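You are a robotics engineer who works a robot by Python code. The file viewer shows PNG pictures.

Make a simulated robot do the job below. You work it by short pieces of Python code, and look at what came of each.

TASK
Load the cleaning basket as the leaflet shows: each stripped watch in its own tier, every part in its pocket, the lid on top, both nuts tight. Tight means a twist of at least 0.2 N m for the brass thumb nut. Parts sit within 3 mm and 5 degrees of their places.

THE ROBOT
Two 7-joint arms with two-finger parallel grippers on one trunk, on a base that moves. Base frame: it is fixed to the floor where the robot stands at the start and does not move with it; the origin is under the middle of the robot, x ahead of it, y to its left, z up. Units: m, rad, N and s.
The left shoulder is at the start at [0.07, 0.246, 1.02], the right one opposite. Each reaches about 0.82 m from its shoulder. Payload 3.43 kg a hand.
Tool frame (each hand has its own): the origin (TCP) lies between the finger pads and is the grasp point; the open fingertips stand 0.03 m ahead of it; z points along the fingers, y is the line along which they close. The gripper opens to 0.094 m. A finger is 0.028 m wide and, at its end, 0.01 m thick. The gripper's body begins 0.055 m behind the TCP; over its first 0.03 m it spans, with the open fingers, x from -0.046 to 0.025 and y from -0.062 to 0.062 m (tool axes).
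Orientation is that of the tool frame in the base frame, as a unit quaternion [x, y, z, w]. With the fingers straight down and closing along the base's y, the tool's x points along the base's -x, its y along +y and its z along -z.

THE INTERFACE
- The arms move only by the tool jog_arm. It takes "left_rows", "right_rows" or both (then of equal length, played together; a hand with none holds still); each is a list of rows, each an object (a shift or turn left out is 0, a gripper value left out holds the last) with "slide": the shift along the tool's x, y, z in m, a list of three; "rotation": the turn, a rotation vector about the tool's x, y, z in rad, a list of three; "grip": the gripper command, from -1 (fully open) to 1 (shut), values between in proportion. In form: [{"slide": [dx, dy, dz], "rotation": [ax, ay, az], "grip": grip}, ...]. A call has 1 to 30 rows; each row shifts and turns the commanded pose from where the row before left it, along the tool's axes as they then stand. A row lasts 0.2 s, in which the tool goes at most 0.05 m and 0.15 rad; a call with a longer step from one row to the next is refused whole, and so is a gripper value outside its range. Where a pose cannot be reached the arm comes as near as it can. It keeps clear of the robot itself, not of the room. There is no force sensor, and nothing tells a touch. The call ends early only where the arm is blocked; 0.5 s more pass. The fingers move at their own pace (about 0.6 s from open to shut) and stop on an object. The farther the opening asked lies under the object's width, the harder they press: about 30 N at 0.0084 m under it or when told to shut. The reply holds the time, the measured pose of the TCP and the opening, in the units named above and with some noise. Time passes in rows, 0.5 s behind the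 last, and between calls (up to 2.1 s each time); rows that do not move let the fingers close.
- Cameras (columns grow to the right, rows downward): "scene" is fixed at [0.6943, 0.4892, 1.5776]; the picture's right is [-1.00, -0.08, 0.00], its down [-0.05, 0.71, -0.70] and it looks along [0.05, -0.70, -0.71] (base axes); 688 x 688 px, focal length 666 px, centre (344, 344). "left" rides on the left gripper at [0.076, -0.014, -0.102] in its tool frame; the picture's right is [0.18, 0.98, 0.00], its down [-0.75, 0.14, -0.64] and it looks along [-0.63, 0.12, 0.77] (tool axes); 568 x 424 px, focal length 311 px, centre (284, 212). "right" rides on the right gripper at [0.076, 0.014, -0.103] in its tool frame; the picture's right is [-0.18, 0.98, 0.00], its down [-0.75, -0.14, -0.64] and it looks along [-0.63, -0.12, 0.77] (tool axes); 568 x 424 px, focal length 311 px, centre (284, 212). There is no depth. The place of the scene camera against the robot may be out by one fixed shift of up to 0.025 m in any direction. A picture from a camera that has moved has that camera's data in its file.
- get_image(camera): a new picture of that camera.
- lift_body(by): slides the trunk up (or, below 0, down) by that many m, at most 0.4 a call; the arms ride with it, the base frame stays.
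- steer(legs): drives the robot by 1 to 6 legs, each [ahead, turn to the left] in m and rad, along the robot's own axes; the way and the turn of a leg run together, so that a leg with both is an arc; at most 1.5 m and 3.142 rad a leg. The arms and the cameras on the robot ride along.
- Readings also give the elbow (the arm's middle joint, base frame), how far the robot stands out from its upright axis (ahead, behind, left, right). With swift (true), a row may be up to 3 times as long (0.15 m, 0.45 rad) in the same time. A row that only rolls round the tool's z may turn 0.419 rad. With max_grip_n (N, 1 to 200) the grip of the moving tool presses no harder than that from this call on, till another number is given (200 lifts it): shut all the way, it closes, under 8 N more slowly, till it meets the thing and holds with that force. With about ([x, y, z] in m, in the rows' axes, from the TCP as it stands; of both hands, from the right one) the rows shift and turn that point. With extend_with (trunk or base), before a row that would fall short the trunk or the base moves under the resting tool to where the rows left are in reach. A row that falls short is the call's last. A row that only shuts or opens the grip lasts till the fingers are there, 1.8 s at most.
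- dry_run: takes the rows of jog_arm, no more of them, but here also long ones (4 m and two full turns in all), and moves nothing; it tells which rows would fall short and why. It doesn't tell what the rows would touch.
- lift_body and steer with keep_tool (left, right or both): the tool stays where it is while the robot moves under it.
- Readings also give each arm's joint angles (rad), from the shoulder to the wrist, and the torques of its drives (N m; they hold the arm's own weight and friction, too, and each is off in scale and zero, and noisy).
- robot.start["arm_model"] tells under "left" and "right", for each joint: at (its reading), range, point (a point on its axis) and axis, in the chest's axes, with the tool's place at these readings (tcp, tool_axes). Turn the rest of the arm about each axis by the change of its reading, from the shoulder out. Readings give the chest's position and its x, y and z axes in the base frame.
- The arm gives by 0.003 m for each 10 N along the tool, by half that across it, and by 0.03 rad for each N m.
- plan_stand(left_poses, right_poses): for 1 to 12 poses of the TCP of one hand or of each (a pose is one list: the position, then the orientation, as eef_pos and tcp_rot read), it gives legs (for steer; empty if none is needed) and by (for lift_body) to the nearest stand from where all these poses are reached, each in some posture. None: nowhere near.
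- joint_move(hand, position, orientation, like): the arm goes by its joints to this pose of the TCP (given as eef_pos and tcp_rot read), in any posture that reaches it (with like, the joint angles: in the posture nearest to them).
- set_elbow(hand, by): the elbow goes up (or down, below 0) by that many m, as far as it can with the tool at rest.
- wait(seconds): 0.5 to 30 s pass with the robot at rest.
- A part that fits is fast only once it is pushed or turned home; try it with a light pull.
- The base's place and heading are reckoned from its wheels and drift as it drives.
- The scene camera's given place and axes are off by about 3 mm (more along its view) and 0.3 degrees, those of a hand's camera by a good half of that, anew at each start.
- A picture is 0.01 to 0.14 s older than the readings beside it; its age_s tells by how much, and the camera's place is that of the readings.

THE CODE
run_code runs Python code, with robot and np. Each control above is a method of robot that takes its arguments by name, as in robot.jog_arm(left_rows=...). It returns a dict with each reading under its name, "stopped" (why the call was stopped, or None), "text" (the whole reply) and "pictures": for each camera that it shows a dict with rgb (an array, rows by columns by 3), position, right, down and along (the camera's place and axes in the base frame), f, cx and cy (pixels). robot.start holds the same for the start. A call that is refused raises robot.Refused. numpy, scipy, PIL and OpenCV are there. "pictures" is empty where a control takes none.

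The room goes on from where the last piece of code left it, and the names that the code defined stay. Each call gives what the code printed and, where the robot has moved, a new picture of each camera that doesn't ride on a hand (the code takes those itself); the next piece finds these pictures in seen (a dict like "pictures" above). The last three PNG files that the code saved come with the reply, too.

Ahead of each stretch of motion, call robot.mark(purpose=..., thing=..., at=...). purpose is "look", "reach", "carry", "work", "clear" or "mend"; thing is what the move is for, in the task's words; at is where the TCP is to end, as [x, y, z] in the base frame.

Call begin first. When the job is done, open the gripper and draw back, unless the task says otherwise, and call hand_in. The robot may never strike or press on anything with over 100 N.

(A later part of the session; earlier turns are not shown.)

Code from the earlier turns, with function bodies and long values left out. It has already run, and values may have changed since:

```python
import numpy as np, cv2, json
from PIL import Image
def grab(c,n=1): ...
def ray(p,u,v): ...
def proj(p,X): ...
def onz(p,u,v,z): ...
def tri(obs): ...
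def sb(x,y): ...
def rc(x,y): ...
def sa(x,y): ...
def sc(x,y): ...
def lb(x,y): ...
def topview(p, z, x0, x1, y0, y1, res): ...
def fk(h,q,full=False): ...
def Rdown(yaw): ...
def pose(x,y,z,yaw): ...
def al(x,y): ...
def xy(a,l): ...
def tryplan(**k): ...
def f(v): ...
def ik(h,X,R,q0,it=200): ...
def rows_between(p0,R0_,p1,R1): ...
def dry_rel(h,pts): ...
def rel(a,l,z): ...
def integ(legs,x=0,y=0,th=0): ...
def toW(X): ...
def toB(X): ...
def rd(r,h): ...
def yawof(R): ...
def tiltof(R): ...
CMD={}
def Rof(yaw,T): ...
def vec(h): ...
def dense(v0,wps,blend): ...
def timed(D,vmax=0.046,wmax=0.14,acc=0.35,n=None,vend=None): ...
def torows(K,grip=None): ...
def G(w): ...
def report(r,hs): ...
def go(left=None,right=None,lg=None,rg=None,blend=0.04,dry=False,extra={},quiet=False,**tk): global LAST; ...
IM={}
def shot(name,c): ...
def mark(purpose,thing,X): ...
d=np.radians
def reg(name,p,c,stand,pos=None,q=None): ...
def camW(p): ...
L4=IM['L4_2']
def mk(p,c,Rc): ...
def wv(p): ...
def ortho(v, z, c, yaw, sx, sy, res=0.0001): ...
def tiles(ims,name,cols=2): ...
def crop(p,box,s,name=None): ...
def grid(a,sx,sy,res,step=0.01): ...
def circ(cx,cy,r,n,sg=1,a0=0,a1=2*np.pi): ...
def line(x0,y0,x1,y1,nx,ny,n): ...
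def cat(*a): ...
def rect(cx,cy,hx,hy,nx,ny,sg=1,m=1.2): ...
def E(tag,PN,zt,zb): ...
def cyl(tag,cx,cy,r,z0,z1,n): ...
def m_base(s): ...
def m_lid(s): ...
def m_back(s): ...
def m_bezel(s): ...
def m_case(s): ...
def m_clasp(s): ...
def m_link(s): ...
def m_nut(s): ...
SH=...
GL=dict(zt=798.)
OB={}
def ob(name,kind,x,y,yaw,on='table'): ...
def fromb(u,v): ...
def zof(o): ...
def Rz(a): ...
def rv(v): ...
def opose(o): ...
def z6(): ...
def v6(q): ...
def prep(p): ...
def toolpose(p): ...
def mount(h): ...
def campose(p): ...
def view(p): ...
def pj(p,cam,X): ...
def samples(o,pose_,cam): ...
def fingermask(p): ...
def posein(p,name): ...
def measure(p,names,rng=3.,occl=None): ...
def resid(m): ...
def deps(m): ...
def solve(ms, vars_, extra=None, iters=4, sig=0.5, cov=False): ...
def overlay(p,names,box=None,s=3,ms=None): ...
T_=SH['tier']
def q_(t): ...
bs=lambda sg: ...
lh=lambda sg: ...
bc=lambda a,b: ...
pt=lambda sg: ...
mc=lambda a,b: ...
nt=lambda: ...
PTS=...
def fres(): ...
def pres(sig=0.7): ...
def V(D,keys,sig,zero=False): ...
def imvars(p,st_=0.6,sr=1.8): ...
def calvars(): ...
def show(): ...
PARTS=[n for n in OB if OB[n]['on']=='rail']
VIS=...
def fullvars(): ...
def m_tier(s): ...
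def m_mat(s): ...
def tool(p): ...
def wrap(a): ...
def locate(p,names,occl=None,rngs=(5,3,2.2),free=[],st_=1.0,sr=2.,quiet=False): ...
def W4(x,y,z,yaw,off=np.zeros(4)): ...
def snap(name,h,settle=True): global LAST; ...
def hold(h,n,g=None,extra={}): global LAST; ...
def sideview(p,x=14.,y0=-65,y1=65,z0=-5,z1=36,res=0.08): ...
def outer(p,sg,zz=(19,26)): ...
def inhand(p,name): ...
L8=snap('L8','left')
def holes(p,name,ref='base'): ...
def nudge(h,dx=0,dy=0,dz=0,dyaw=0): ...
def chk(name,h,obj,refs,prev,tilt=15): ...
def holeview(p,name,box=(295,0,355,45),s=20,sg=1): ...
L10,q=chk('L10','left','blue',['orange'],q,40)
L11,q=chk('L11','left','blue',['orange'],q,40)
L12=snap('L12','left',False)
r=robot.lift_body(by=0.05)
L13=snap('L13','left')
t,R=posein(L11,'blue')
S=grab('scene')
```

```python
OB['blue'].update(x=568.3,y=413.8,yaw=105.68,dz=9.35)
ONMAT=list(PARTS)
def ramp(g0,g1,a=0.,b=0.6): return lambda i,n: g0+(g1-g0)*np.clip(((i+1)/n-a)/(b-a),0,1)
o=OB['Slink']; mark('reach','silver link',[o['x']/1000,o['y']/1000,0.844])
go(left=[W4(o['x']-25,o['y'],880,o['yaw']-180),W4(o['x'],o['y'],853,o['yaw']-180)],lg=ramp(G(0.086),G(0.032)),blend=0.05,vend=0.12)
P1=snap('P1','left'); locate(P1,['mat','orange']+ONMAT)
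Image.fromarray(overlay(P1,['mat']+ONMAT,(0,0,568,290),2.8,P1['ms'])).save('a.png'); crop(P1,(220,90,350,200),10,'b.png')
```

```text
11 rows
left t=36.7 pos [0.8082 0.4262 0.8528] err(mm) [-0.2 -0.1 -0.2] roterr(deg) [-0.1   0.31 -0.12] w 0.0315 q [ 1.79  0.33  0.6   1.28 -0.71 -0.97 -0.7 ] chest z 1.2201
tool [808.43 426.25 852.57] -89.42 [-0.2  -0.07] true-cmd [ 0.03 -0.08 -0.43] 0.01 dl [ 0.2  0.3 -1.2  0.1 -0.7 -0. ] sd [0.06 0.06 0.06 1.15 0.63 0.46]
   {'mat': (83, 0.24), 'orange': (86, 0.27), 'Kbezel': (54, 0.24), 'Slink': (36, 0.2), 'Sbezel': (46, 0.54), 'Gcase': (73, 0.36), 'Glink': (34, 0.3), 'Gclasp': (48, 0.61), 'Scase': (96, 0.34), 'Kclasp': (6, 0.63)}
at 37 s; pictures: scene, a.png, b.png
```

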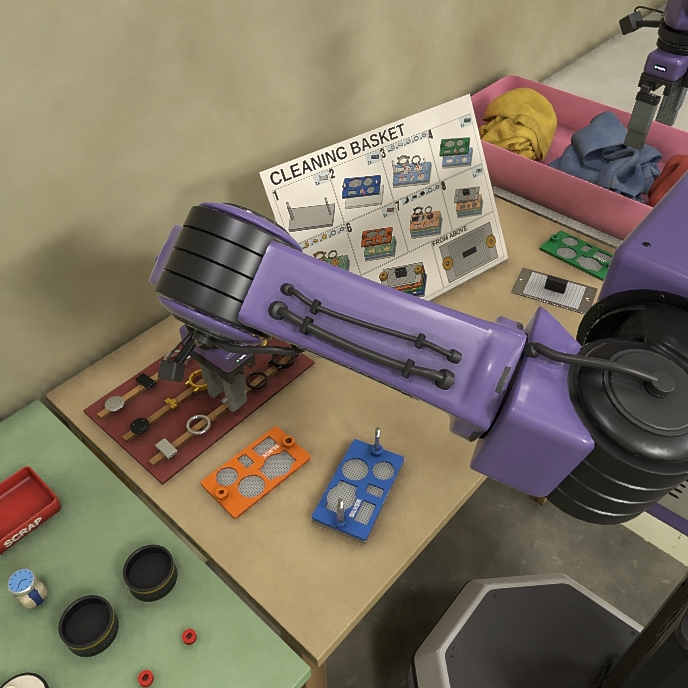

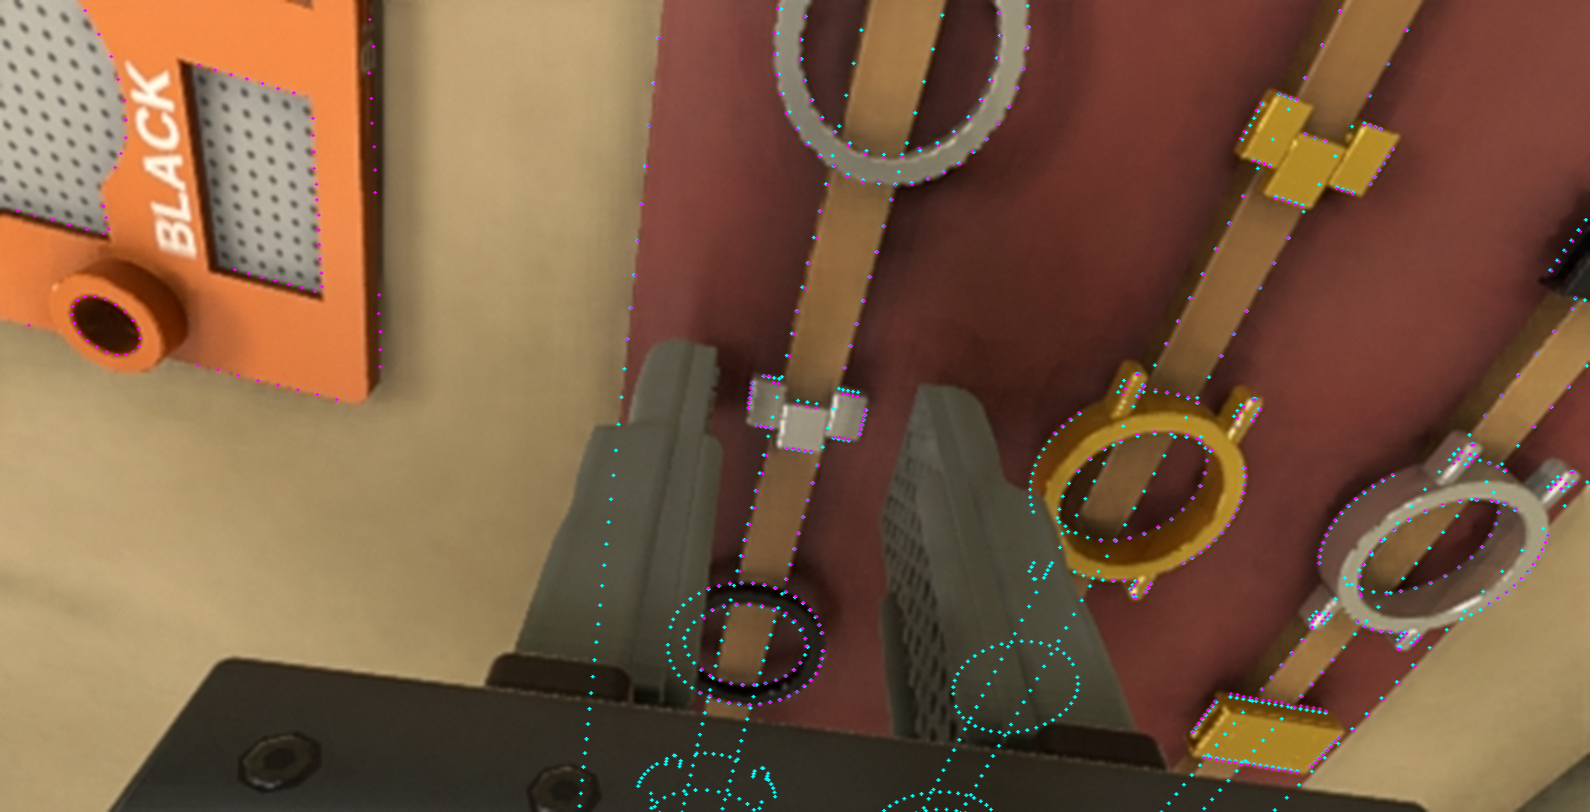

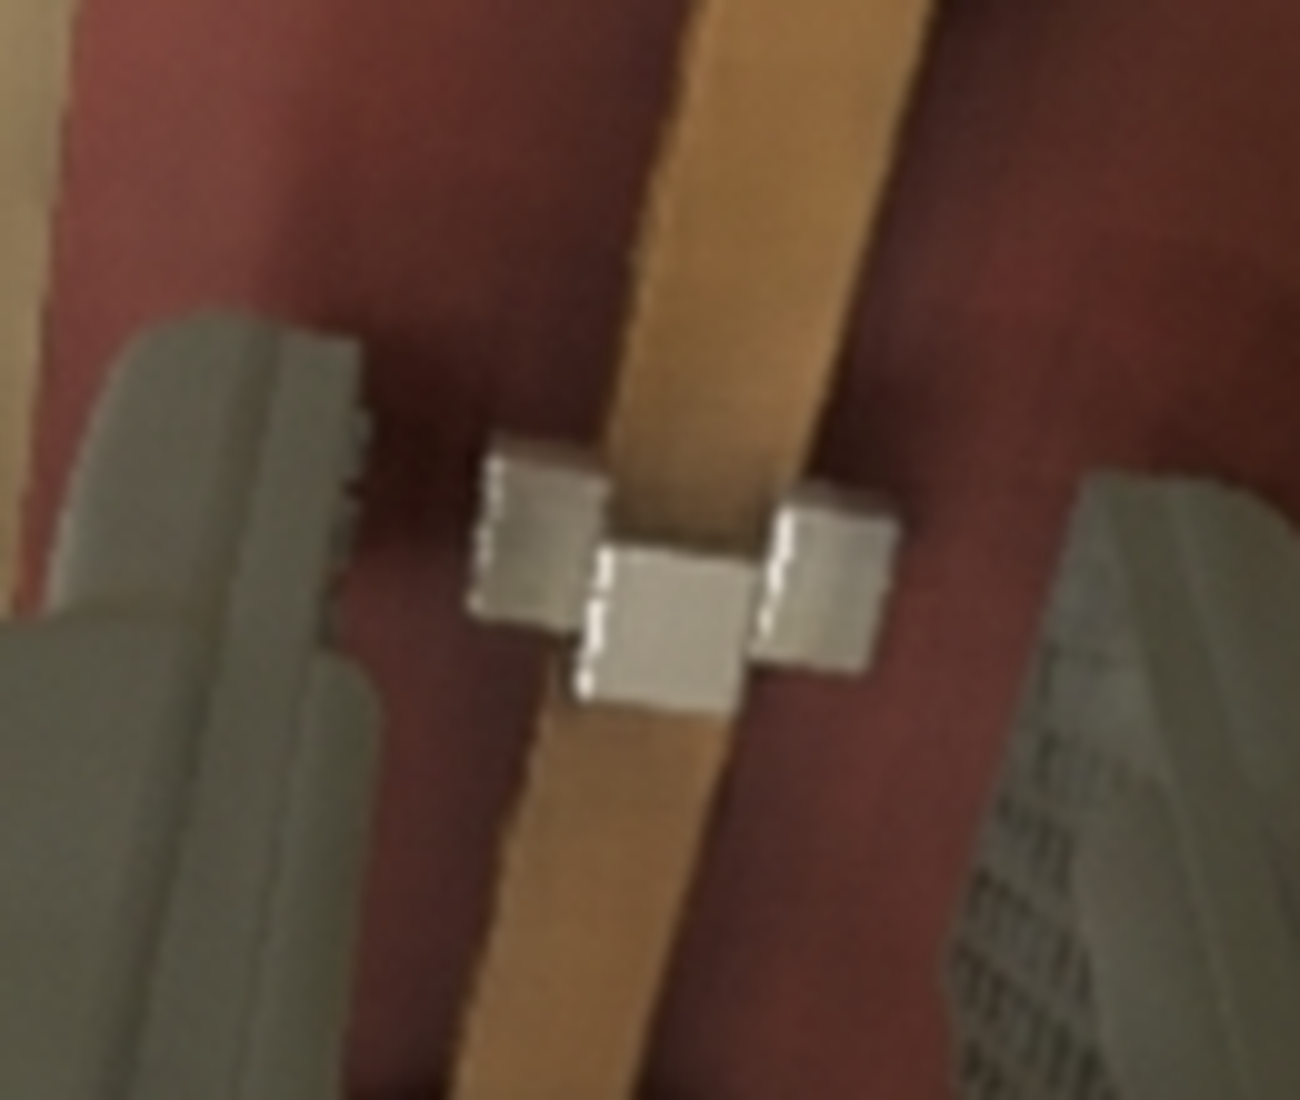

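```python
_samples=samples
def samples(o,pose_,cam):
    P,N,zt,zb,tags,c=_samples(o,pose_,cam)
    if o.get('bright'): zb=zt
    return P,N,zt,zb,tags,c
for n in PARTS: OB[n]['bright']=n[0] in 'SG'
OB['blue0']=dict(kind='tier',x=613.3,y=176.1,yaw=92.7,on='table')
PTS=[('blue0',)+p[1:] if p[0]=='blue' else p for p in PTS]
for k in VIS: VIS[k]=['blue0' if n=='blue' else n for n in VIS[k]]
VIS.update(L5=['blue0'],L8=['orange'],L13=['blue','orange'],L12=['blue','orange'],P1=['mat','orange']+ONMAT)
L8['hide']=[[(200,0),(440,0),(320,280),(200,280)]]
KS=['S0','L0','R0','L1','R1','L2','R2','L3','R3','L4','L5','L8','L12','L13','P1']
ALL=list(OB)
def fullvars():
    vs=calvars()
    for n in ALL: vs+=V(OB[n],['x','y'] if OB[n]['kind'] in('back','bezel','nut') else ['x','y','yaw'],5)
    vs+=V(OB['blue'],['dz'],3)
    for k in SH: vs+=V(SH[k],[q for q in SH[k] if q not in('b','hs','clhy')],1.5 if k!='mat' else 4)
    return vs
for rng in(3,2.2):
    ms=sum([measure(IM[k],VIS[k],rng) for k in KS],[])
    vs=fullvars(); sd=solve(ms,vs,lambda:np.r_[fres(),pres(1.)],iters=2,sig=0.8)
show(); print(OB['blue'])
for k in KS: print(k,np.round(list(IM[k]['dl'].values()),1))
for p in (L4,L13,P1): print(p['w'],outer(p,-1),outer(p,1),outer(p,1)-outer(p,-1)-p['w']*1000)
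tiles([sideview(p)[0] for p in (L4,P1)],'a.png',1)
tiles([crop(P1,(430,20,510,90),10),crop(P1,(360,120,568,280),5)],'b.png')
```

```text
left {'x': -3.14, 'y': -1.16, 'z': 3.1, 'rx': -0.74, 'ry': 0.5, 'rz': 1.86}
right {'x': -0.37, 'y': 1.98, 'z': 0.14, 'rx': 1.88, 'ry': 1.74, 'rz': 0.19}
scene {'x': -10.21, 'y': -6.71, 'z': -0.68, 'rx': 2.4, 'ry': -3.83, 'rz': 1.84}
{'x': 0.12, 'y': 5.0, 'rz': 4.96} {'zt': 800.43} {'w': 47.88, 'hx': 13.8, 'x': -0.04, 'z': 30.0}
tier {'L': 135.73, 'W': 75.91, 't': 5.61, 'f': 2.75, 'hx': 58.94, 'hb': 14.11, 'rB': 4.95, 'rS': 3.28, 'bax': -36.0, 'bay': 19.56, 'bar': 15.0, 'bex': -22.01, 'bey': -15.96, 'ber': 17.99, 'lix': -2.0, 'liy': 21.1, 'lihx': 7.13, 'lihy': 11.14, 'clx': 33.05, 'cly': 22.34, 'clhx': 16.05, 'clhy': 9.1, 'cax': 25.04, 'cay': -14.84, 'car': 19.2, 'cahx': 23.62, 'cahy': 13.03}
base {'L': 135.34, 'W': 75.33, 't': 7.78, 'rB': 4.31, 'rS': 2.82, 'hs': 46, 'h': 68.62}
lid {'L': 135.25, 'W': 74.92, 't': 3.03, 'r': 3.92, 'hx': 17.38, 'hy': 5.36, 'hh': 26.72}
mat {'L': 300.38, 'W': 190.36, 't': 3.96, 'dy': 61.89, 'y0': 0.52, 'rl': 283.97, 'rw': 10.11, 'h': 12.36}
back {'r': 14.19, 'h': 2.04, 'b': 0.3}
bezel {'r': 16.95, 'ri': 13.3, 'h': 3.15, 'b': 0.3}
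case {'r': 18.08, 'ri': 14.27, 'h': 8.28, 'b': 0.3, 'lx': 22.33, 'ly': 10.6, 'lw': 1.62, 'lt': 6.47, 'lb': 7.86}
clasp {'hx': 15.23, 'hy': 8.02, 'h': 5.48, 'b': 0.3}
link {'hx': 6.0, 'hy': 10.37, 'a': 3.47, 'm': 4.02, 'h': 2.84, 'b': 0.3}
nut {'r': 12.45, 'ri': 3.08, 'h': 14.59, 'b': 0}
{'kind': 'tier', 'x': 568.1616448286773, 'y': 413.74851874972524, 'yaw': 105.64514888884347, 'on': 'stack', 'dz': 9.846059797264562}
S0 [0. 0. 0. 0. 0. 0.]
L0 [-0.  -0.1  0.  -0.1  0.   0.2]
R0 [ 0.   0.1  0.4 -1.  -0.7 -0.2]
L1 [ 0.4 -0.4  0.2 -0.6 -0.  -1. ]
R1 [-0.   0.3  0.5  0.5  0.3 -1. ]
L2 [-0.3  0.2 -0.2  0.6  1.2 -0.3]
R2 [ 0.3  0.4  0.4  0.8 -0.2 -0.6]
L3 [-0.1  0.4  0.  -0.3 -0.6  0.3]
R3 [ 0.3  0.4 -0.2  0.1 -0.5  0.5]
L4 [ 0.2 -0.8  0.4 -0.8 -0.1  0.6]
L5 [-0.6 -0.5  0.2 -0.7  0.2 -0.1]
L8 [-0.6  0.1 -0.5 -0.1  0.6 -0.2]
L12 [ 0.1 -0.2  0.   0.4  0.1  0.1]
L13 [ 0.2 -0.1 -0.4 -0.4 -0.5 -0.9]
P1 [ 0.1  0.2 -0.9  0.9  0.4  0.5]
0.0942 -57.07272727272744 56.64363636363376 19.51636363636119
0.0859 -53.002727272727526 52.545454545452046 19.648181818179566
0.0315 -29.279090909091675 25.96999999999806 23.74909090908973
at 37 s; pictures: a.png
```

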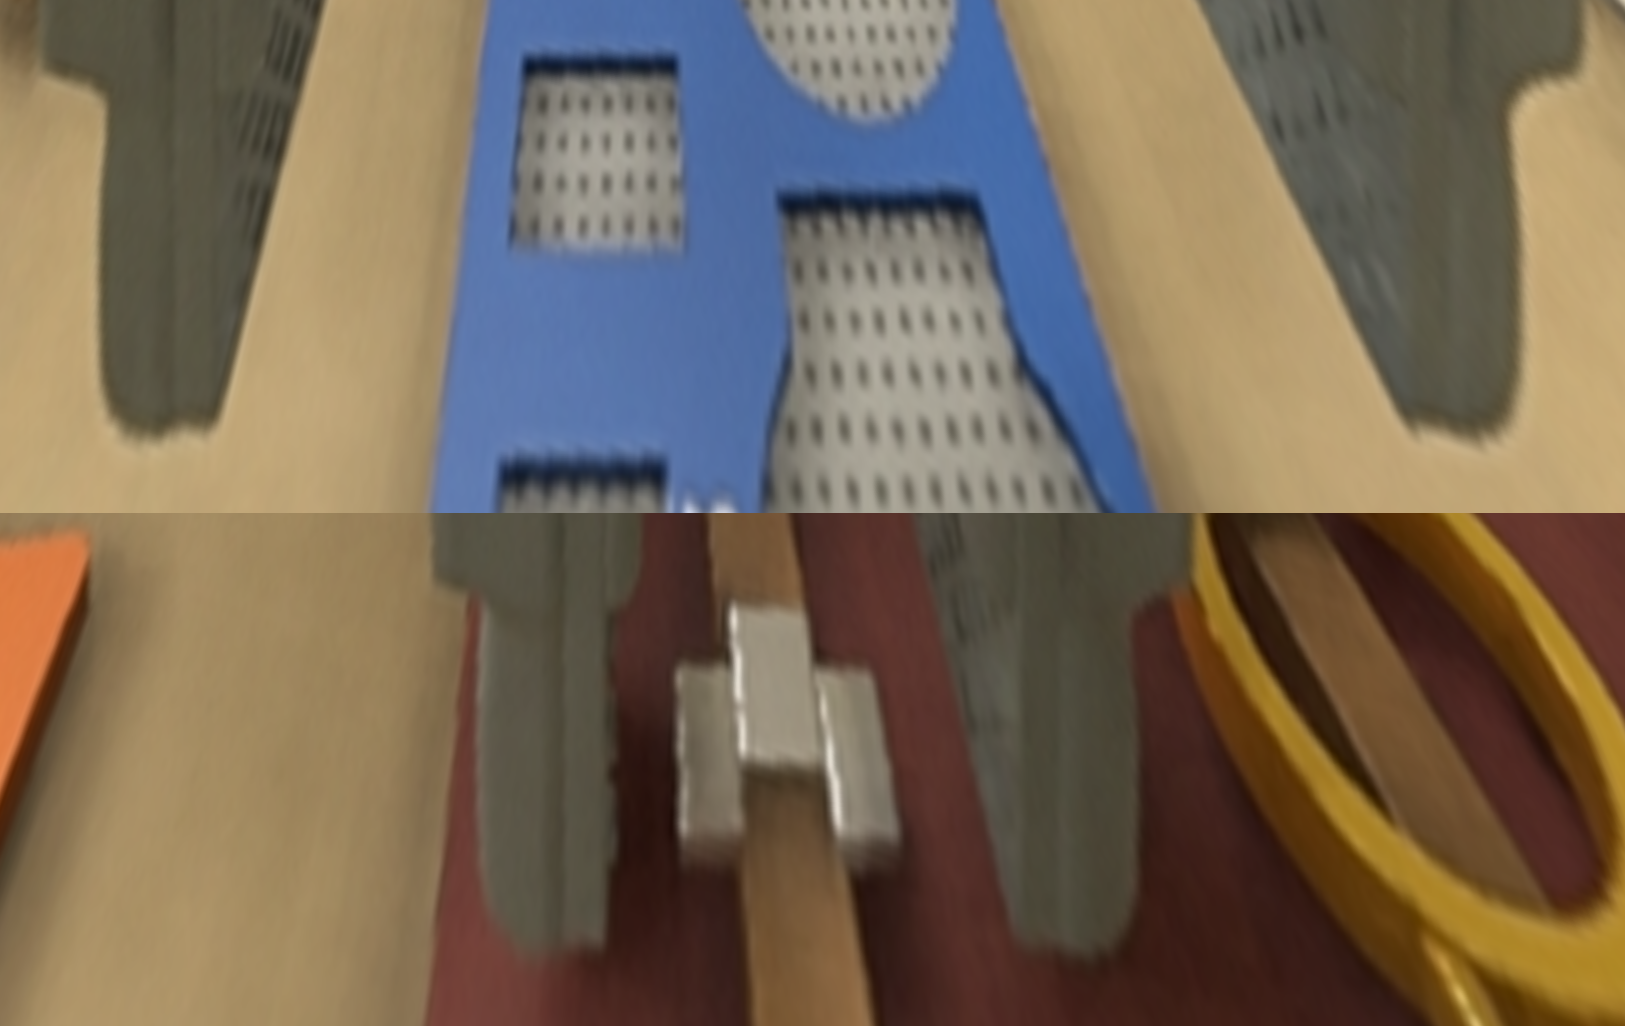

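```python
PTAG=dict(link=('lix','liy'),clasp=('clx','cly'),back=('bax','bay'),bezel=('bex','bey'),case=('cax','cay'))
def pvars(n,s=0.7): 
    o=OB[n]; return V(o,['x','y'],s)+([] if o['kind'] in('back','bezel') else V(o,['yaw'],2))
def locmat(p,n):
    names=['mat']+ONMAT+(['orange'] if OB['orange']['on']=='table' else [])
    locate(p,names,free=pvars(n),st_=p.get('st',1.0)); o=OB[n]; print('  ',n,round(o['x'],2),round(o['y'],2),round(o['yaw'],1))
def gtarget(n,yaw,xo,tip):
    o=OB[n]; a=d(yaw+180); return np.array([o['x']+xo*np.cos(a),o['y']+xo*np.sin(a),zof(o)+tip+30,yaw])
def seek(h,p,tg):
    t,yw,_=tool(p); return nudge(h,*(tg[:3]-t),wrap(tg[3]-yw))
locmat(P1,'Slink'); o=OB['Slink']
tg=gtarget('Slink',o['yaw']-180,1.0,0.7); print(tg)
go(left=[seek('left',P1,tg)],acc=0.08)
P2=snap('P2','left',False); locmat(P2,'Slink')
hold('left',1,1.,dict(max_grip_n=12))
P3=snap('P3','left',False); locmat(P3,'Slink')
Image.fromarray(overlay(P3,['Slink'],(220,90,350,200),10,P3['ms'])).save('a.png')
```

```text
tool [808.35 426.15 852.9 ] -89.39 [-0.26 -0.02] true-cmd [-0.06 -0.17 -0.1 ] 0.05 dl [ 0.1  0.2 -0.9  1.   0.3  0.5] sd [0.05 0.06 0.06 1.08 0.58 0.42 0.17 0.1  0.8 ]
   {'mat': (83, 0.15), 'Kbezel': (56, 0.22), 'Slink': (36, 0.11), 'Sbezel': (46, 0.21), 'Gcase': (72, 0.17), 'Glink': (36, 0.14), 'Gclasp': (48, 0.13), 'Scase': (101, 0.15), 'Kclasp': (6, 0.96), 'orange': (87, 0.18)}
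   Slink 808.05 426.11 91.3
[808.0276 427.1119 843.4841 -88.6512]
4 rows
left t=38.3 pos [0.8081 0.4296 0.8437] err(mm) [0.1 2.3 0.1] roterr(deg) [-0.1   0.31 -0.24] w 0.0315 q [ 1.77  0.34  0.61  1.27 -0.73 -0.97 -0.69] chest z 1.2168
tool [808.59 428.44 844.09] -88.83 [-0.28  0.  ] true-cmd [0.5  1.16 0.51] -0.13 dl [ 0.3 -1.3  0.1  0.8 -0.5  1.2] sd [0.05 0.05 0.05 1.21 0.57 0.43 0.17 0.1  0.8 ]
   {'mat': (81, 0.23), 'Kbezel': (34, 0.28), 'Slink': (36, 0.13), 'Sbezel': (50, 0.24), 'Gcase': (66, 0.17), 'Glink': (36, 0.1), 'Gclasp': (20, 0.27), 'Scase': (95, 0.16), 'orange': (92, 0.23)}
   Slink 808.13 426.1 91.6
left t=39.4 pos [0.8082 0.4283 0.8429] err(mm) [ 0.1  1.  -0.7] roterr(deg) [ 0.26  0.   -0.24] w 0.0196 q [ 1.77  0.33  0.61  1.28 -0.74 -0.96 -0.68] chest z 1.217
tool [807.93 428.5  843.61] -88.82 [-0.    0.26] true-cmd [-0.16  1.21  0.02] -0.12 dl [ 0.6 -0.4  0.3  0.6  0.4  1. ] sd [0.05 0.05 0.05 1.23 0.58 0.43 0.7  0.13 1.13]
   {'mat': (76, 0.18), 'Kbezel': (20, 0.35), 'Slink': (19, 0.12), 'Sbezel': (50, 0.2), 'Gcase': (90, 0.17), 'Glink': (36, 0.15), 'Gclasp': (19, 0.22), 'Scase': (96, 0.18), 'orange': (92, 0.22)}
   Slink 808.09 426.96 92.9
at 39 s; pictures: scene, a.png
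```

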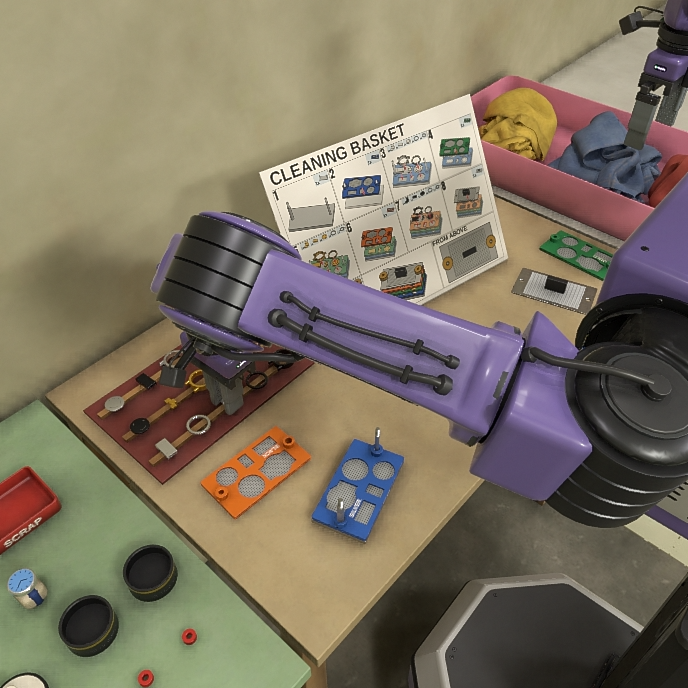

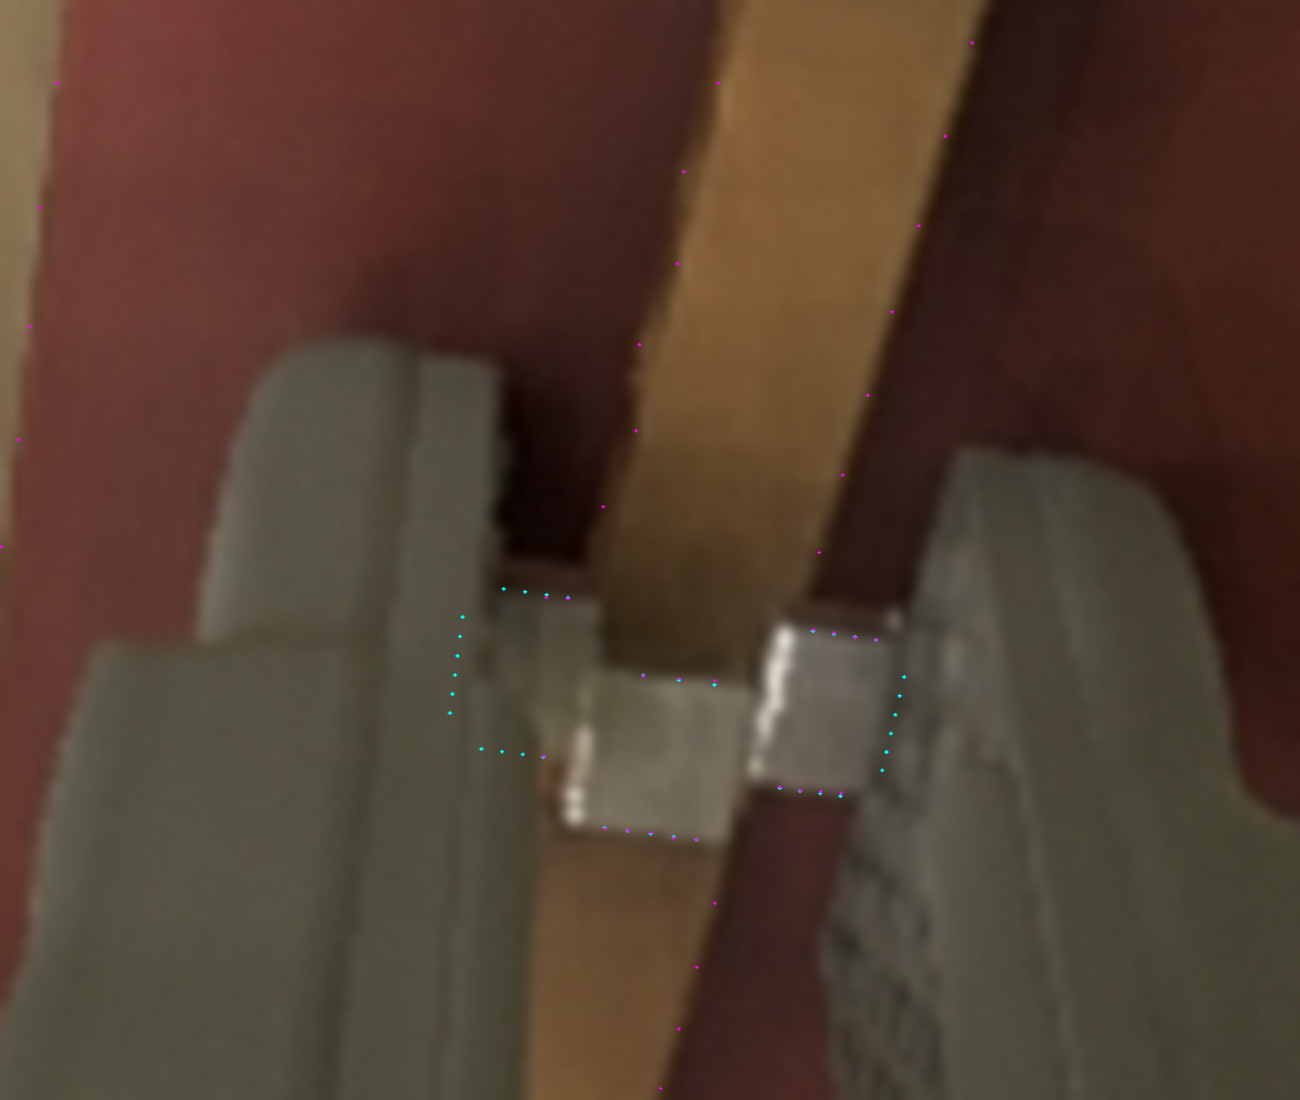

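```python
def pocket(n,tier):
    t,R=opose(OB[tier]); kx,ky=PTAG[OB[n]['kind']]; X=R@[T_[kx],T_[ky],T_['t']]+t; return X,OB[tier]['yaw']
def tierpt(tier,x,y): t,R=opose(OB[tier]); return (R@[x,y,0]+t)[:2]
def ptarget(n,tier,q,tip,tyaw=None):
    X,yw=pocket(n,tier)
    ty=wrap(yw-180-q['yaw']) if tyaw is None else tyaw
    if OB[n]['kind'] in('clasp','case') and tyaw is None: ty=(ty+164)%180-164
    o=Rdown(d(ty))@[q['x'],q['y'],0]
    return np.array([X[0]-o[0],X[1]-o[1],X[2]+tip+30,ty])
INT={'blue':[],'green':[],'orange':[]}
def locplace(p,n,tier,q):
    p['held']={n:dict(q)}; q2=p['held'][n]
    fr=[(q2,'x',q['x'],0.8),(q2,'y',0.,0.15)]+([] if OB[n]['kind'] in('back','bezel') else [(q2,'yaw',q['yaw'],0.8)])
    p['skip']={tier:[OB[k]['kind'] for k in INT[tier]]}
    locate(p,[tier,n],occl=[tier,n,'base']+INT[tier],free=fr,st_=p.get('st',1.0))
    t,R=posein(p,n); X,yw=pocket(n,tier); e=t-X; ey=wrap(np.degrees(np.arctan2(R[1,0],R[0,0]))-yw); ey=(ey+90)%180-90
    tt=tool(p)[0]; p['e']=np.r_[e[:2],tt[2]-30-X[2],ey]
    print('   inhand',{k:round(float(v),2) for k,v in q2.items() if k in('x','y','z','yaw')},'part-pocket',e.round(2),'yaw',round(ey,2),'tips over tier',round(tt[2]-30-X[2],2)); return q2
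def pocketview(p,n,tier,s=9,half=(70,60)):
    u=pj(p,campose(p),pocket(n,tier)[0]); box=tuple(int(v) for v in(u[0]-half[0],u[1]-half[1],u[0]+half[0],u[1]+half[1]))
    return overlay(p,[tier,n],box,s,p['ms'])
q=inhand(P3,'Slink'); print(q); q.update(y=0.,yaw=0.3); ONMAT.remove('Slink')
tg=ptarget('Slink','blue',q,4.5); print(tg); mark('carry','silver link',(tg[:3]-[0,0,4])/1000)
c=vec('left')
go(left=[[c[0],c[1],0.875],W4(tg[0],tg[1],875,tg[3]),W4(*tg)],blend=[0.04,0.04],vend=0.12)
P4=snap('P4','left'); q=locplace(P4,'Slink','blue',q)
Image.fromarray(overlay(P4,['blue','Slink'],(100,0,500,280),3.6,P4['ms'])).save('a.png'); Image.fromarray(pocketview(P4,'Slink','blue')).save('b.png')
```

```text
{'x': np.float64(-1.6780580206545472), 'y': np.float64(0.12570862972392505), 'z': np.float64(30.814046045258944), 'yaw': 1.7440942953222838, 'rx': 0.0, 'ry': 0.0}
[547.9365 407.7463 850.3816 -74.6549]
12 rows
left t=42.2 pos [0.5495 0.4083 0.8508] err(mm) [1.5 0.6 0.4] roterr(deg) [ 0.04  0.11 -0.18] w 0.0196 q [ 2.2   0.08  0.25  2.31 -1.82 -0.3   0.77] chest z 1.2206
tool [548.76 409.32 852.44] -74.74 [-0.1  -0.02] true-cmd [0.82 1.57 2.06] -0.08 dl [-0.9  0.1  0.6  0.1 -0.1  0.8] sd [0.11 0.1  0.18 1.68 1.9  1.32 0.14 0.15 0.73]
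   {'blue': (124, 0.14), 'Slink': (18, 0.29)}
   inhand {'x': -1.46, 'y': -0.0, 'z': 30.81, 'yaw': 0.49} part-pocket [0.71 1.77 5.75] yaw 0.11 tips over tier 6.56
at 43 s; pictures: scene, a.png, b.png
```

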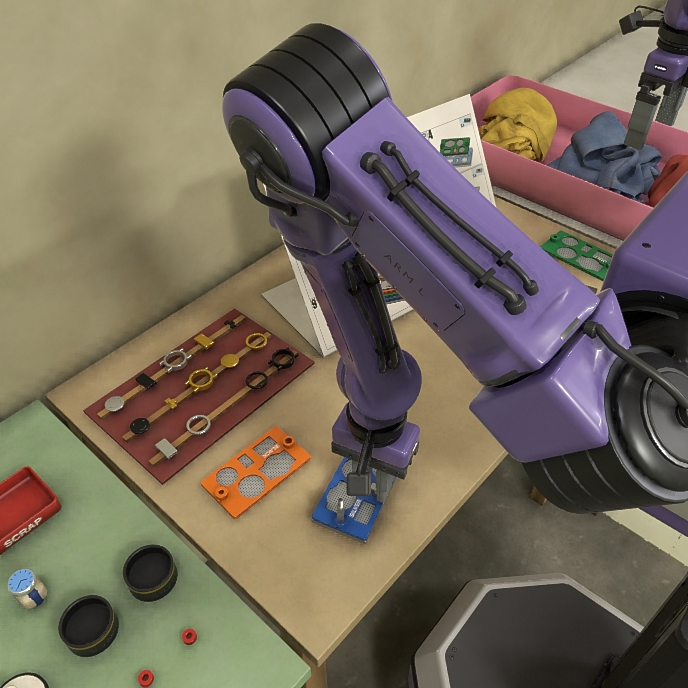

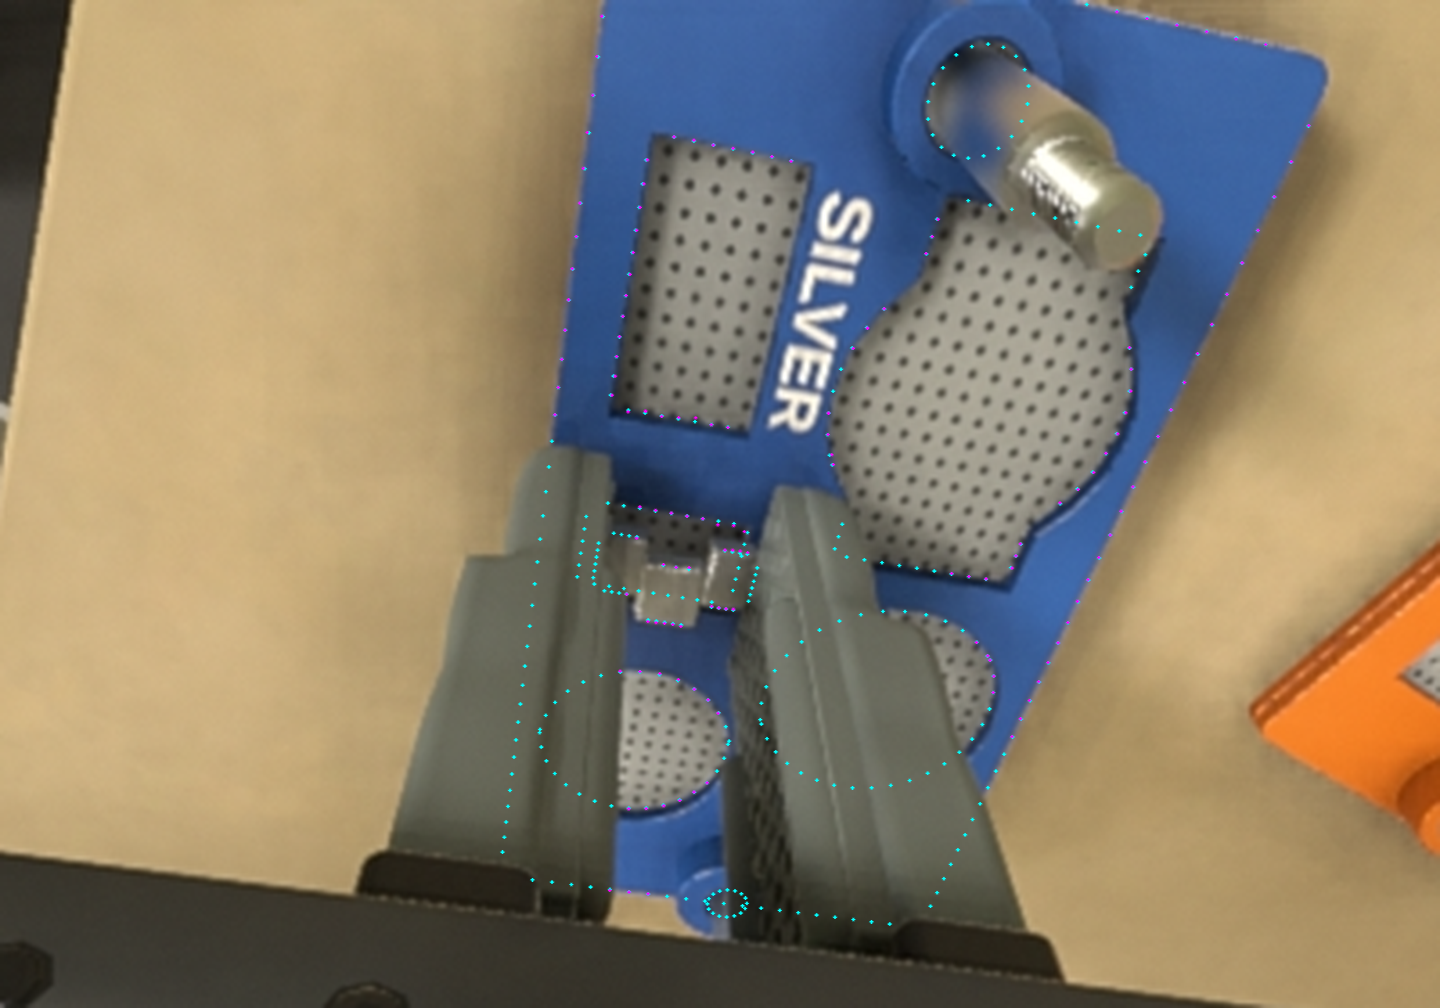

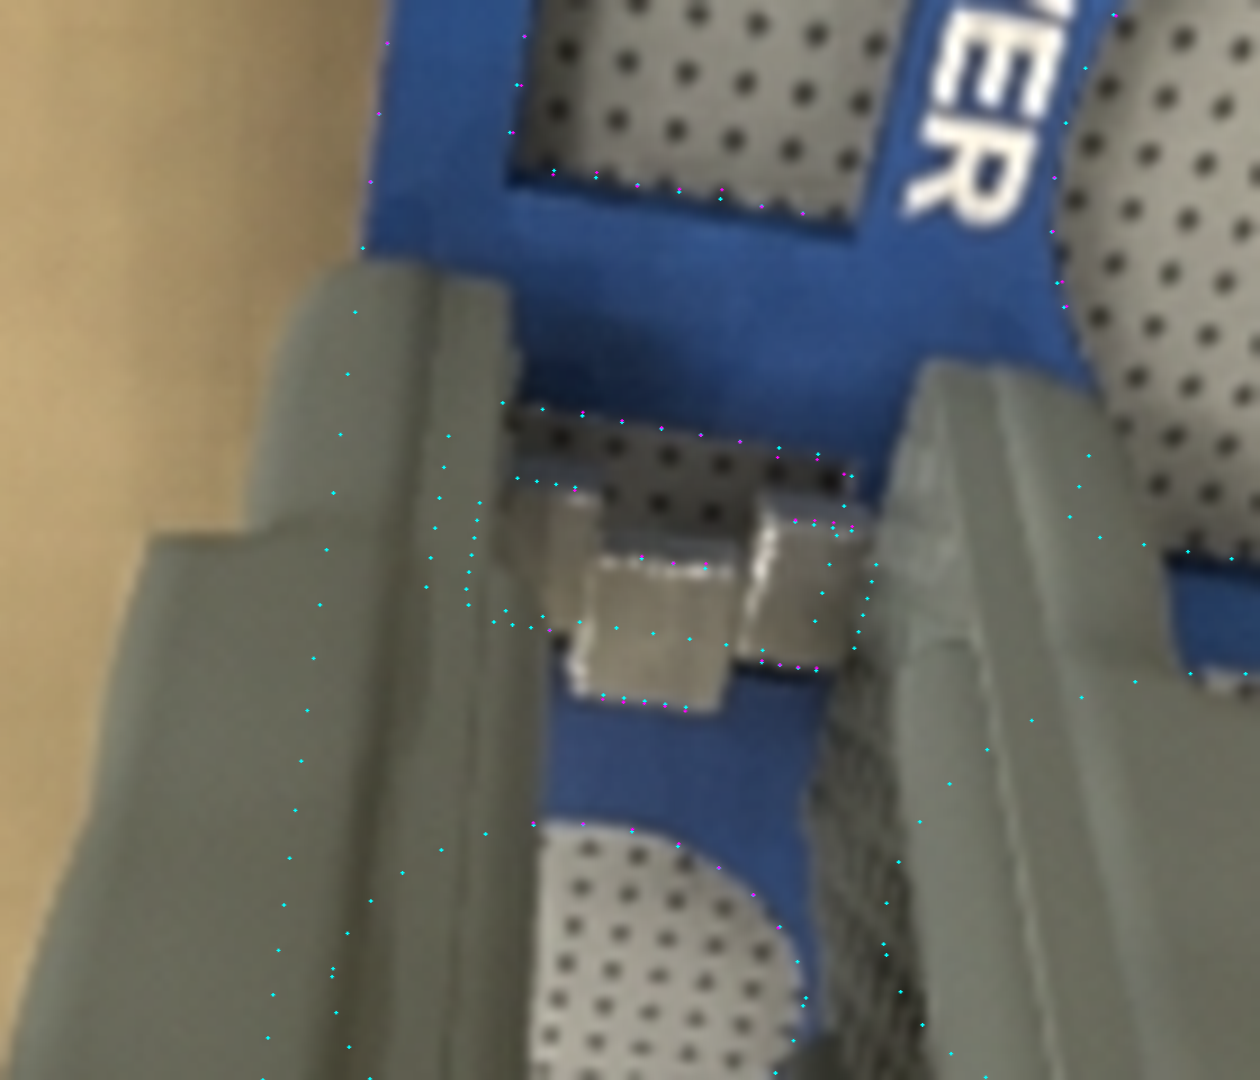

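```python
def lower(p,tip=0.3,h='left',dyaw=True):
    e=p['e']; dz=tip-e[2]; yw=-e[3] if dyaw else 0
    wps=[nudge(h,-e[0],-e[1],dz*0.45,yw),nudge(h,-e[0],-e[1],dz,yw)] if dz<-2 else [nudge(h,-e[0],-e[1],dz,yw)]
    go(**{h:wps},acc=0.04,blend=0.001)
lower(P4)
P5=snap('P5','left'); q=locplace(P5,'Slink','blue',q)
Image.fromarray(pocketview(P5,'Slink','blue')).save('b.png')
```

```text
4 rows
left t=43.7 pos [0.5468 0.408  0.8472] err(mm) [-0.4  2.1  3.1] roterr(deg) [0.04 0.11 0.03] w 0.0196 q [ 2.17  0.09  0.26  2.3  -1.85 -0.33  0.8 ] chest z 1.2209
tool [547.64 407.96 846.97] -74.73 [-0.08  0.04] true-cmd [0.41 1.98 2.85] 0.04 dl [ 0.3 -0.1 -0.2 -0.2 -0.2  0.3] sd [0.1  0.09 0.17 1.63 1.88 1.31 0.13 0.15 0.71]
   {'blue': (117, 0.16), 'Slink': (18, 0.21)}
   inhand {'x': -1.42, 'y': -0.0, 'z': 30.81, 'yaw': 0.68} part-pocket [-0.41  0.49  0.27] yaw 0.31 tips over tier 1.09
at 44 s; pictures: scene, b.png
```

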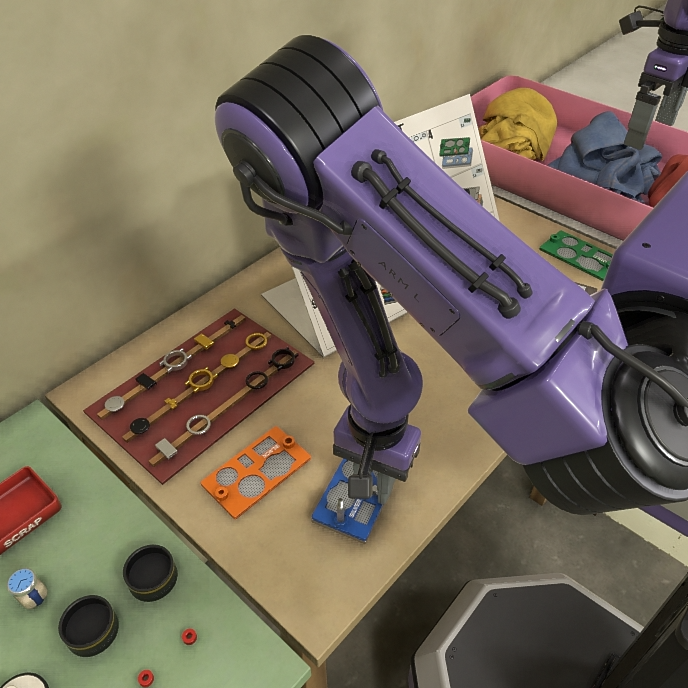

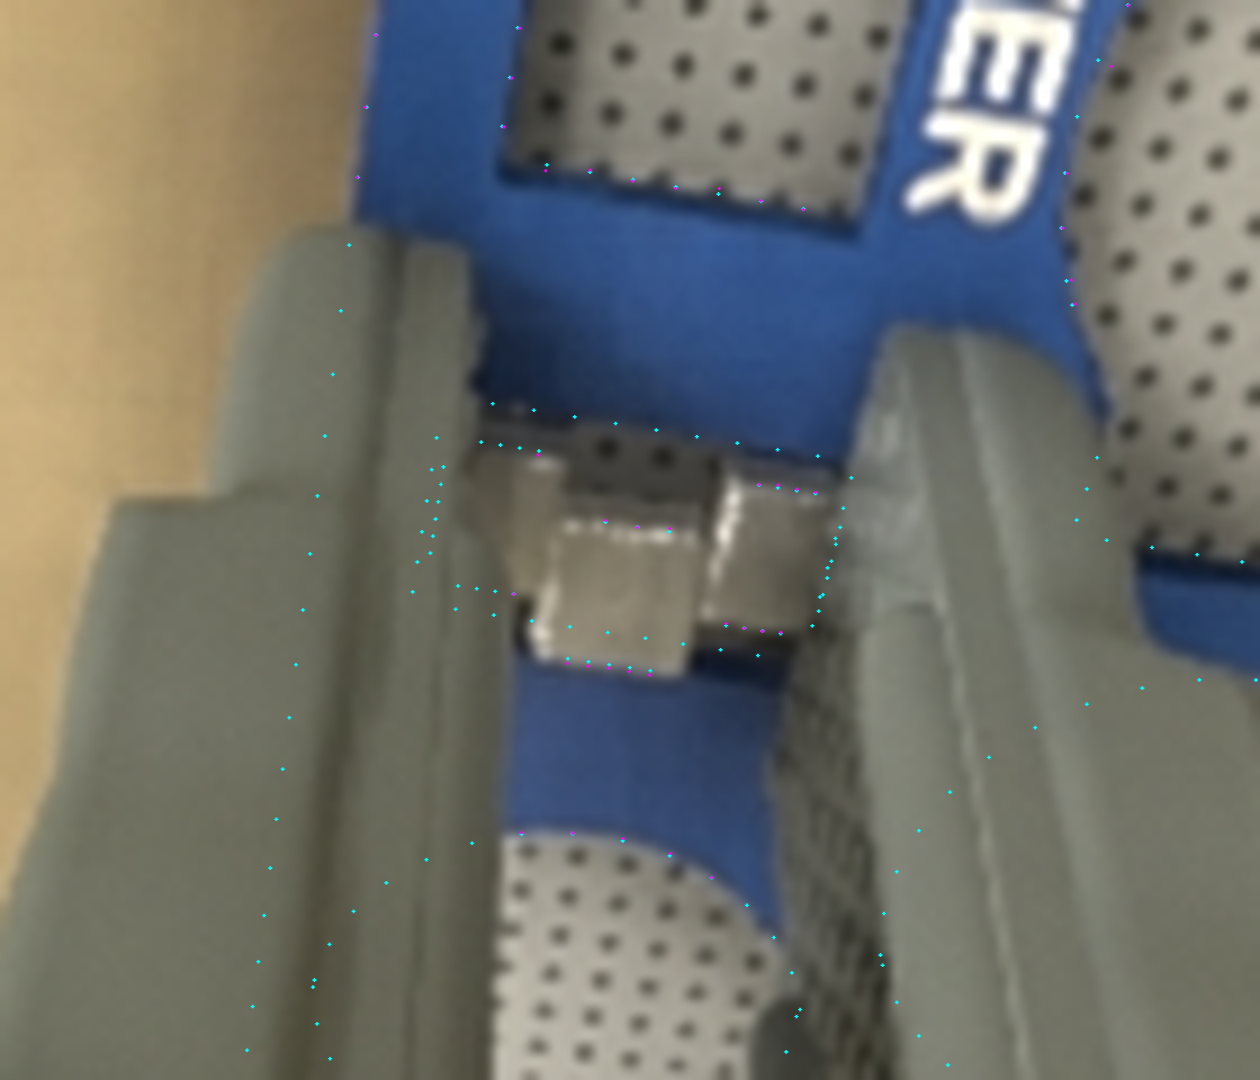

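```python
go(left=[nudge('left',0.4,-0.65,-0.6,-0.2)],acc=0.04)
P6=snap('P6','left'); q=locplace(P6,'Slink','blue',q)
tiles([pocketview(P6,'Slink','blue',12,(35,35)),crop(P6,(250,125,320,195),12)],'b.png')
```

```text
2 rows
left t=44.9 pos [0.5464 0.4078 0.8471] err(mm) [-1.2  2.4  3.6] roterr(deg) [0.04 0.11 0.23] w 0.0196 q [ 2.17  0.1   0.26  2.3  -1.85 -0.34  0.81] chest z 1.2192
tool [547.24 407.57 846.89] -75.2 [0.15 0.11] true-cmd [-0.4   2.24  3.37] -0.23 dl [ 0.4  0.1  0.5  0.2 -0.4  0.2] sd [0.11 0.1  0.18 1.65 1.89 1.33 0.14 0.15 0.72]
   {'blue': (118, 0.18), 'Slink': (18, 0.26)}
   inhand {'x': -1.47, 'y': 0.0, 'z': 30.81, 'yaw': 0.83} part-pocket [-0.69  0.08  0.19] yaw -0.01 tips over tier 1.01
at 45 s; pictures: scene, b.png
```

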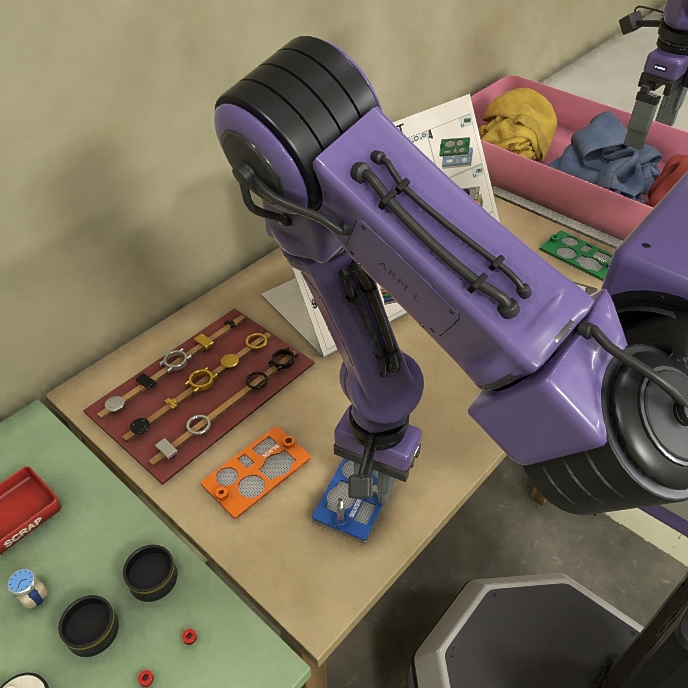

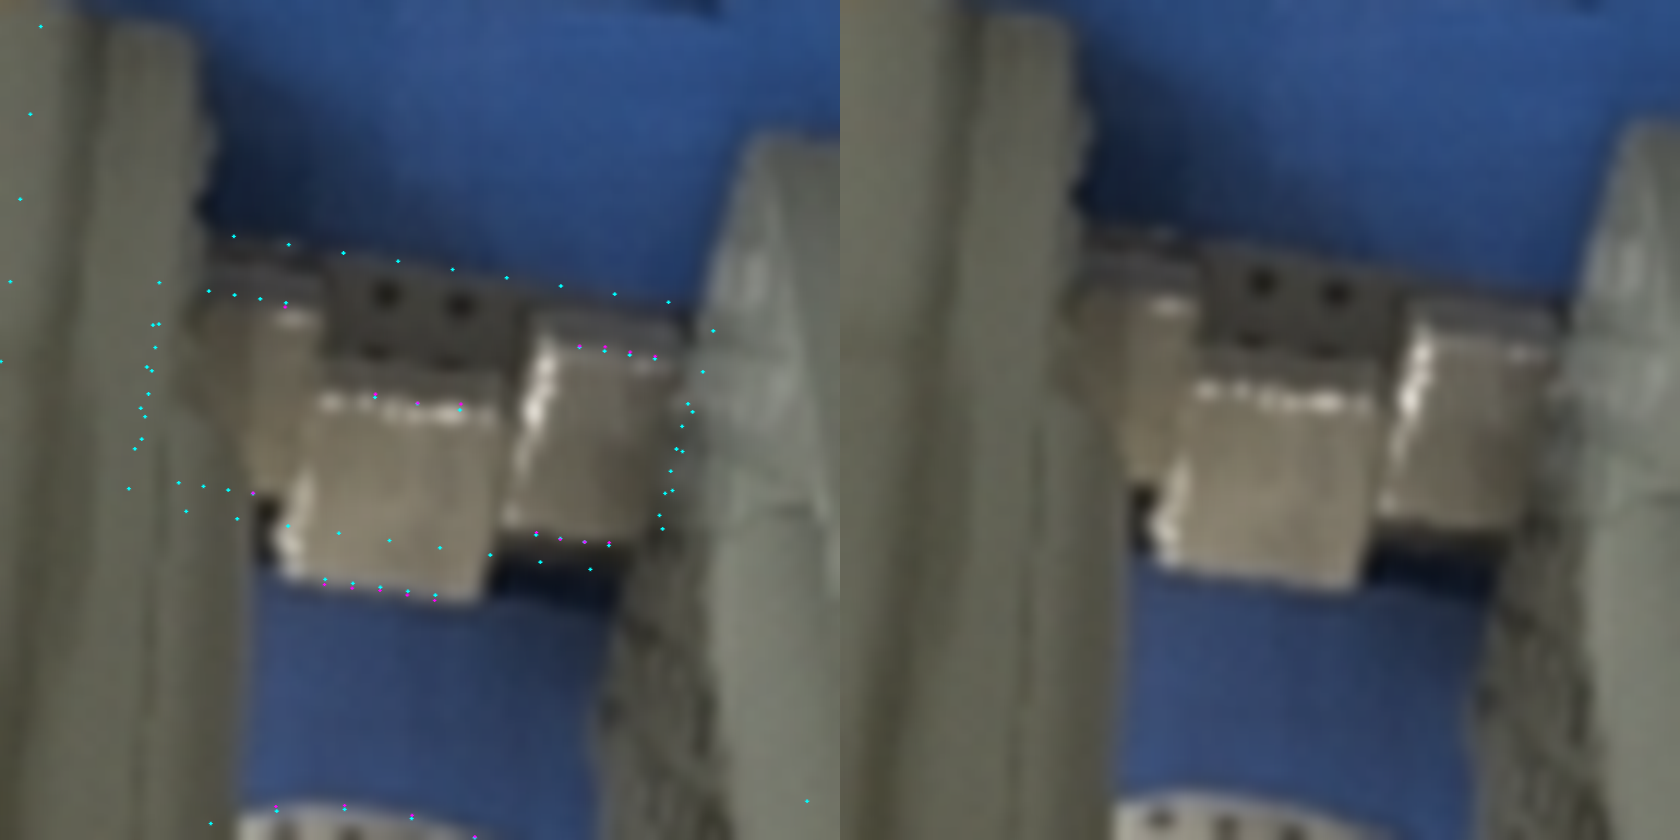

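```python
mark('clear','silver link',vec('left')[:3]+[0,0,0.025])
hold('left',1,G(0.028))
P7=snap('P7','left')
def seat(n,tier):
    X,yw=pocket(n,tier); OB[n].update(x=X[0],y=X[1],yaw=yw,on='stack',dz=OB[tier]['dz']+T_['f'])
    if n not in INT[tier]: INT[tier].append(n)
def verify(p,tier,show=None):
    p['skip']={tier:[OB[k]['kind'] for k in INT[tier]]}
    fr=sum([pvars(n,1.) for n in INT[tier]],[])
    locate(p,[tier]+INT[tier],occl=[tier,'base']+INT[tier],free=fr,st_=p.get('st',1.0))
    for n in INT[tier]:
        X,yw=pocket(n,tier); e=Rz(-d(yw))@(np.r_[OB[n]['x'],OB[n]['y'],X[2]]-X); print('  ',n,'in tier frame',e[:2].round(2),round(wrap(OB[n]['yaw']-yw),1))
seat('Slink','blue'); verify(P7,'blue')
tiles([pocketview(P7,'Slink','blue',10,(42,42)),crop(P7,(243,118,327,202),10)],'b.png')
```

```text
left t=46.0 pos [0.5469 0.406  0.8472] err(mm) [-0.8  0.6  3.7] roterr(deg) [ 0.18 -0.18 -0.28] w 0.0283 q [ 2.17  0.1   0.27  2.31 -1.86 -0.34  0.81] chest z 1.2191
tool [546.31 407.05 846.82] -75.19 [0.14 0.13] true-cmd [-1.32  1.72  3.29] -0.22 dl [-0.5  0.7 -0.5  0.2 -0.1  0.7] sd [0.11 0.09 0.16 1.54 1.89 1.35 0.14 0.13 0.8 ]
   {'blue': (123, 0.17), 'Slink': (36, 0.14)}
   Slink in tier frame [ 0.36 -0.41] 0.2
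at 47 s; pictures: scene, b.png
```

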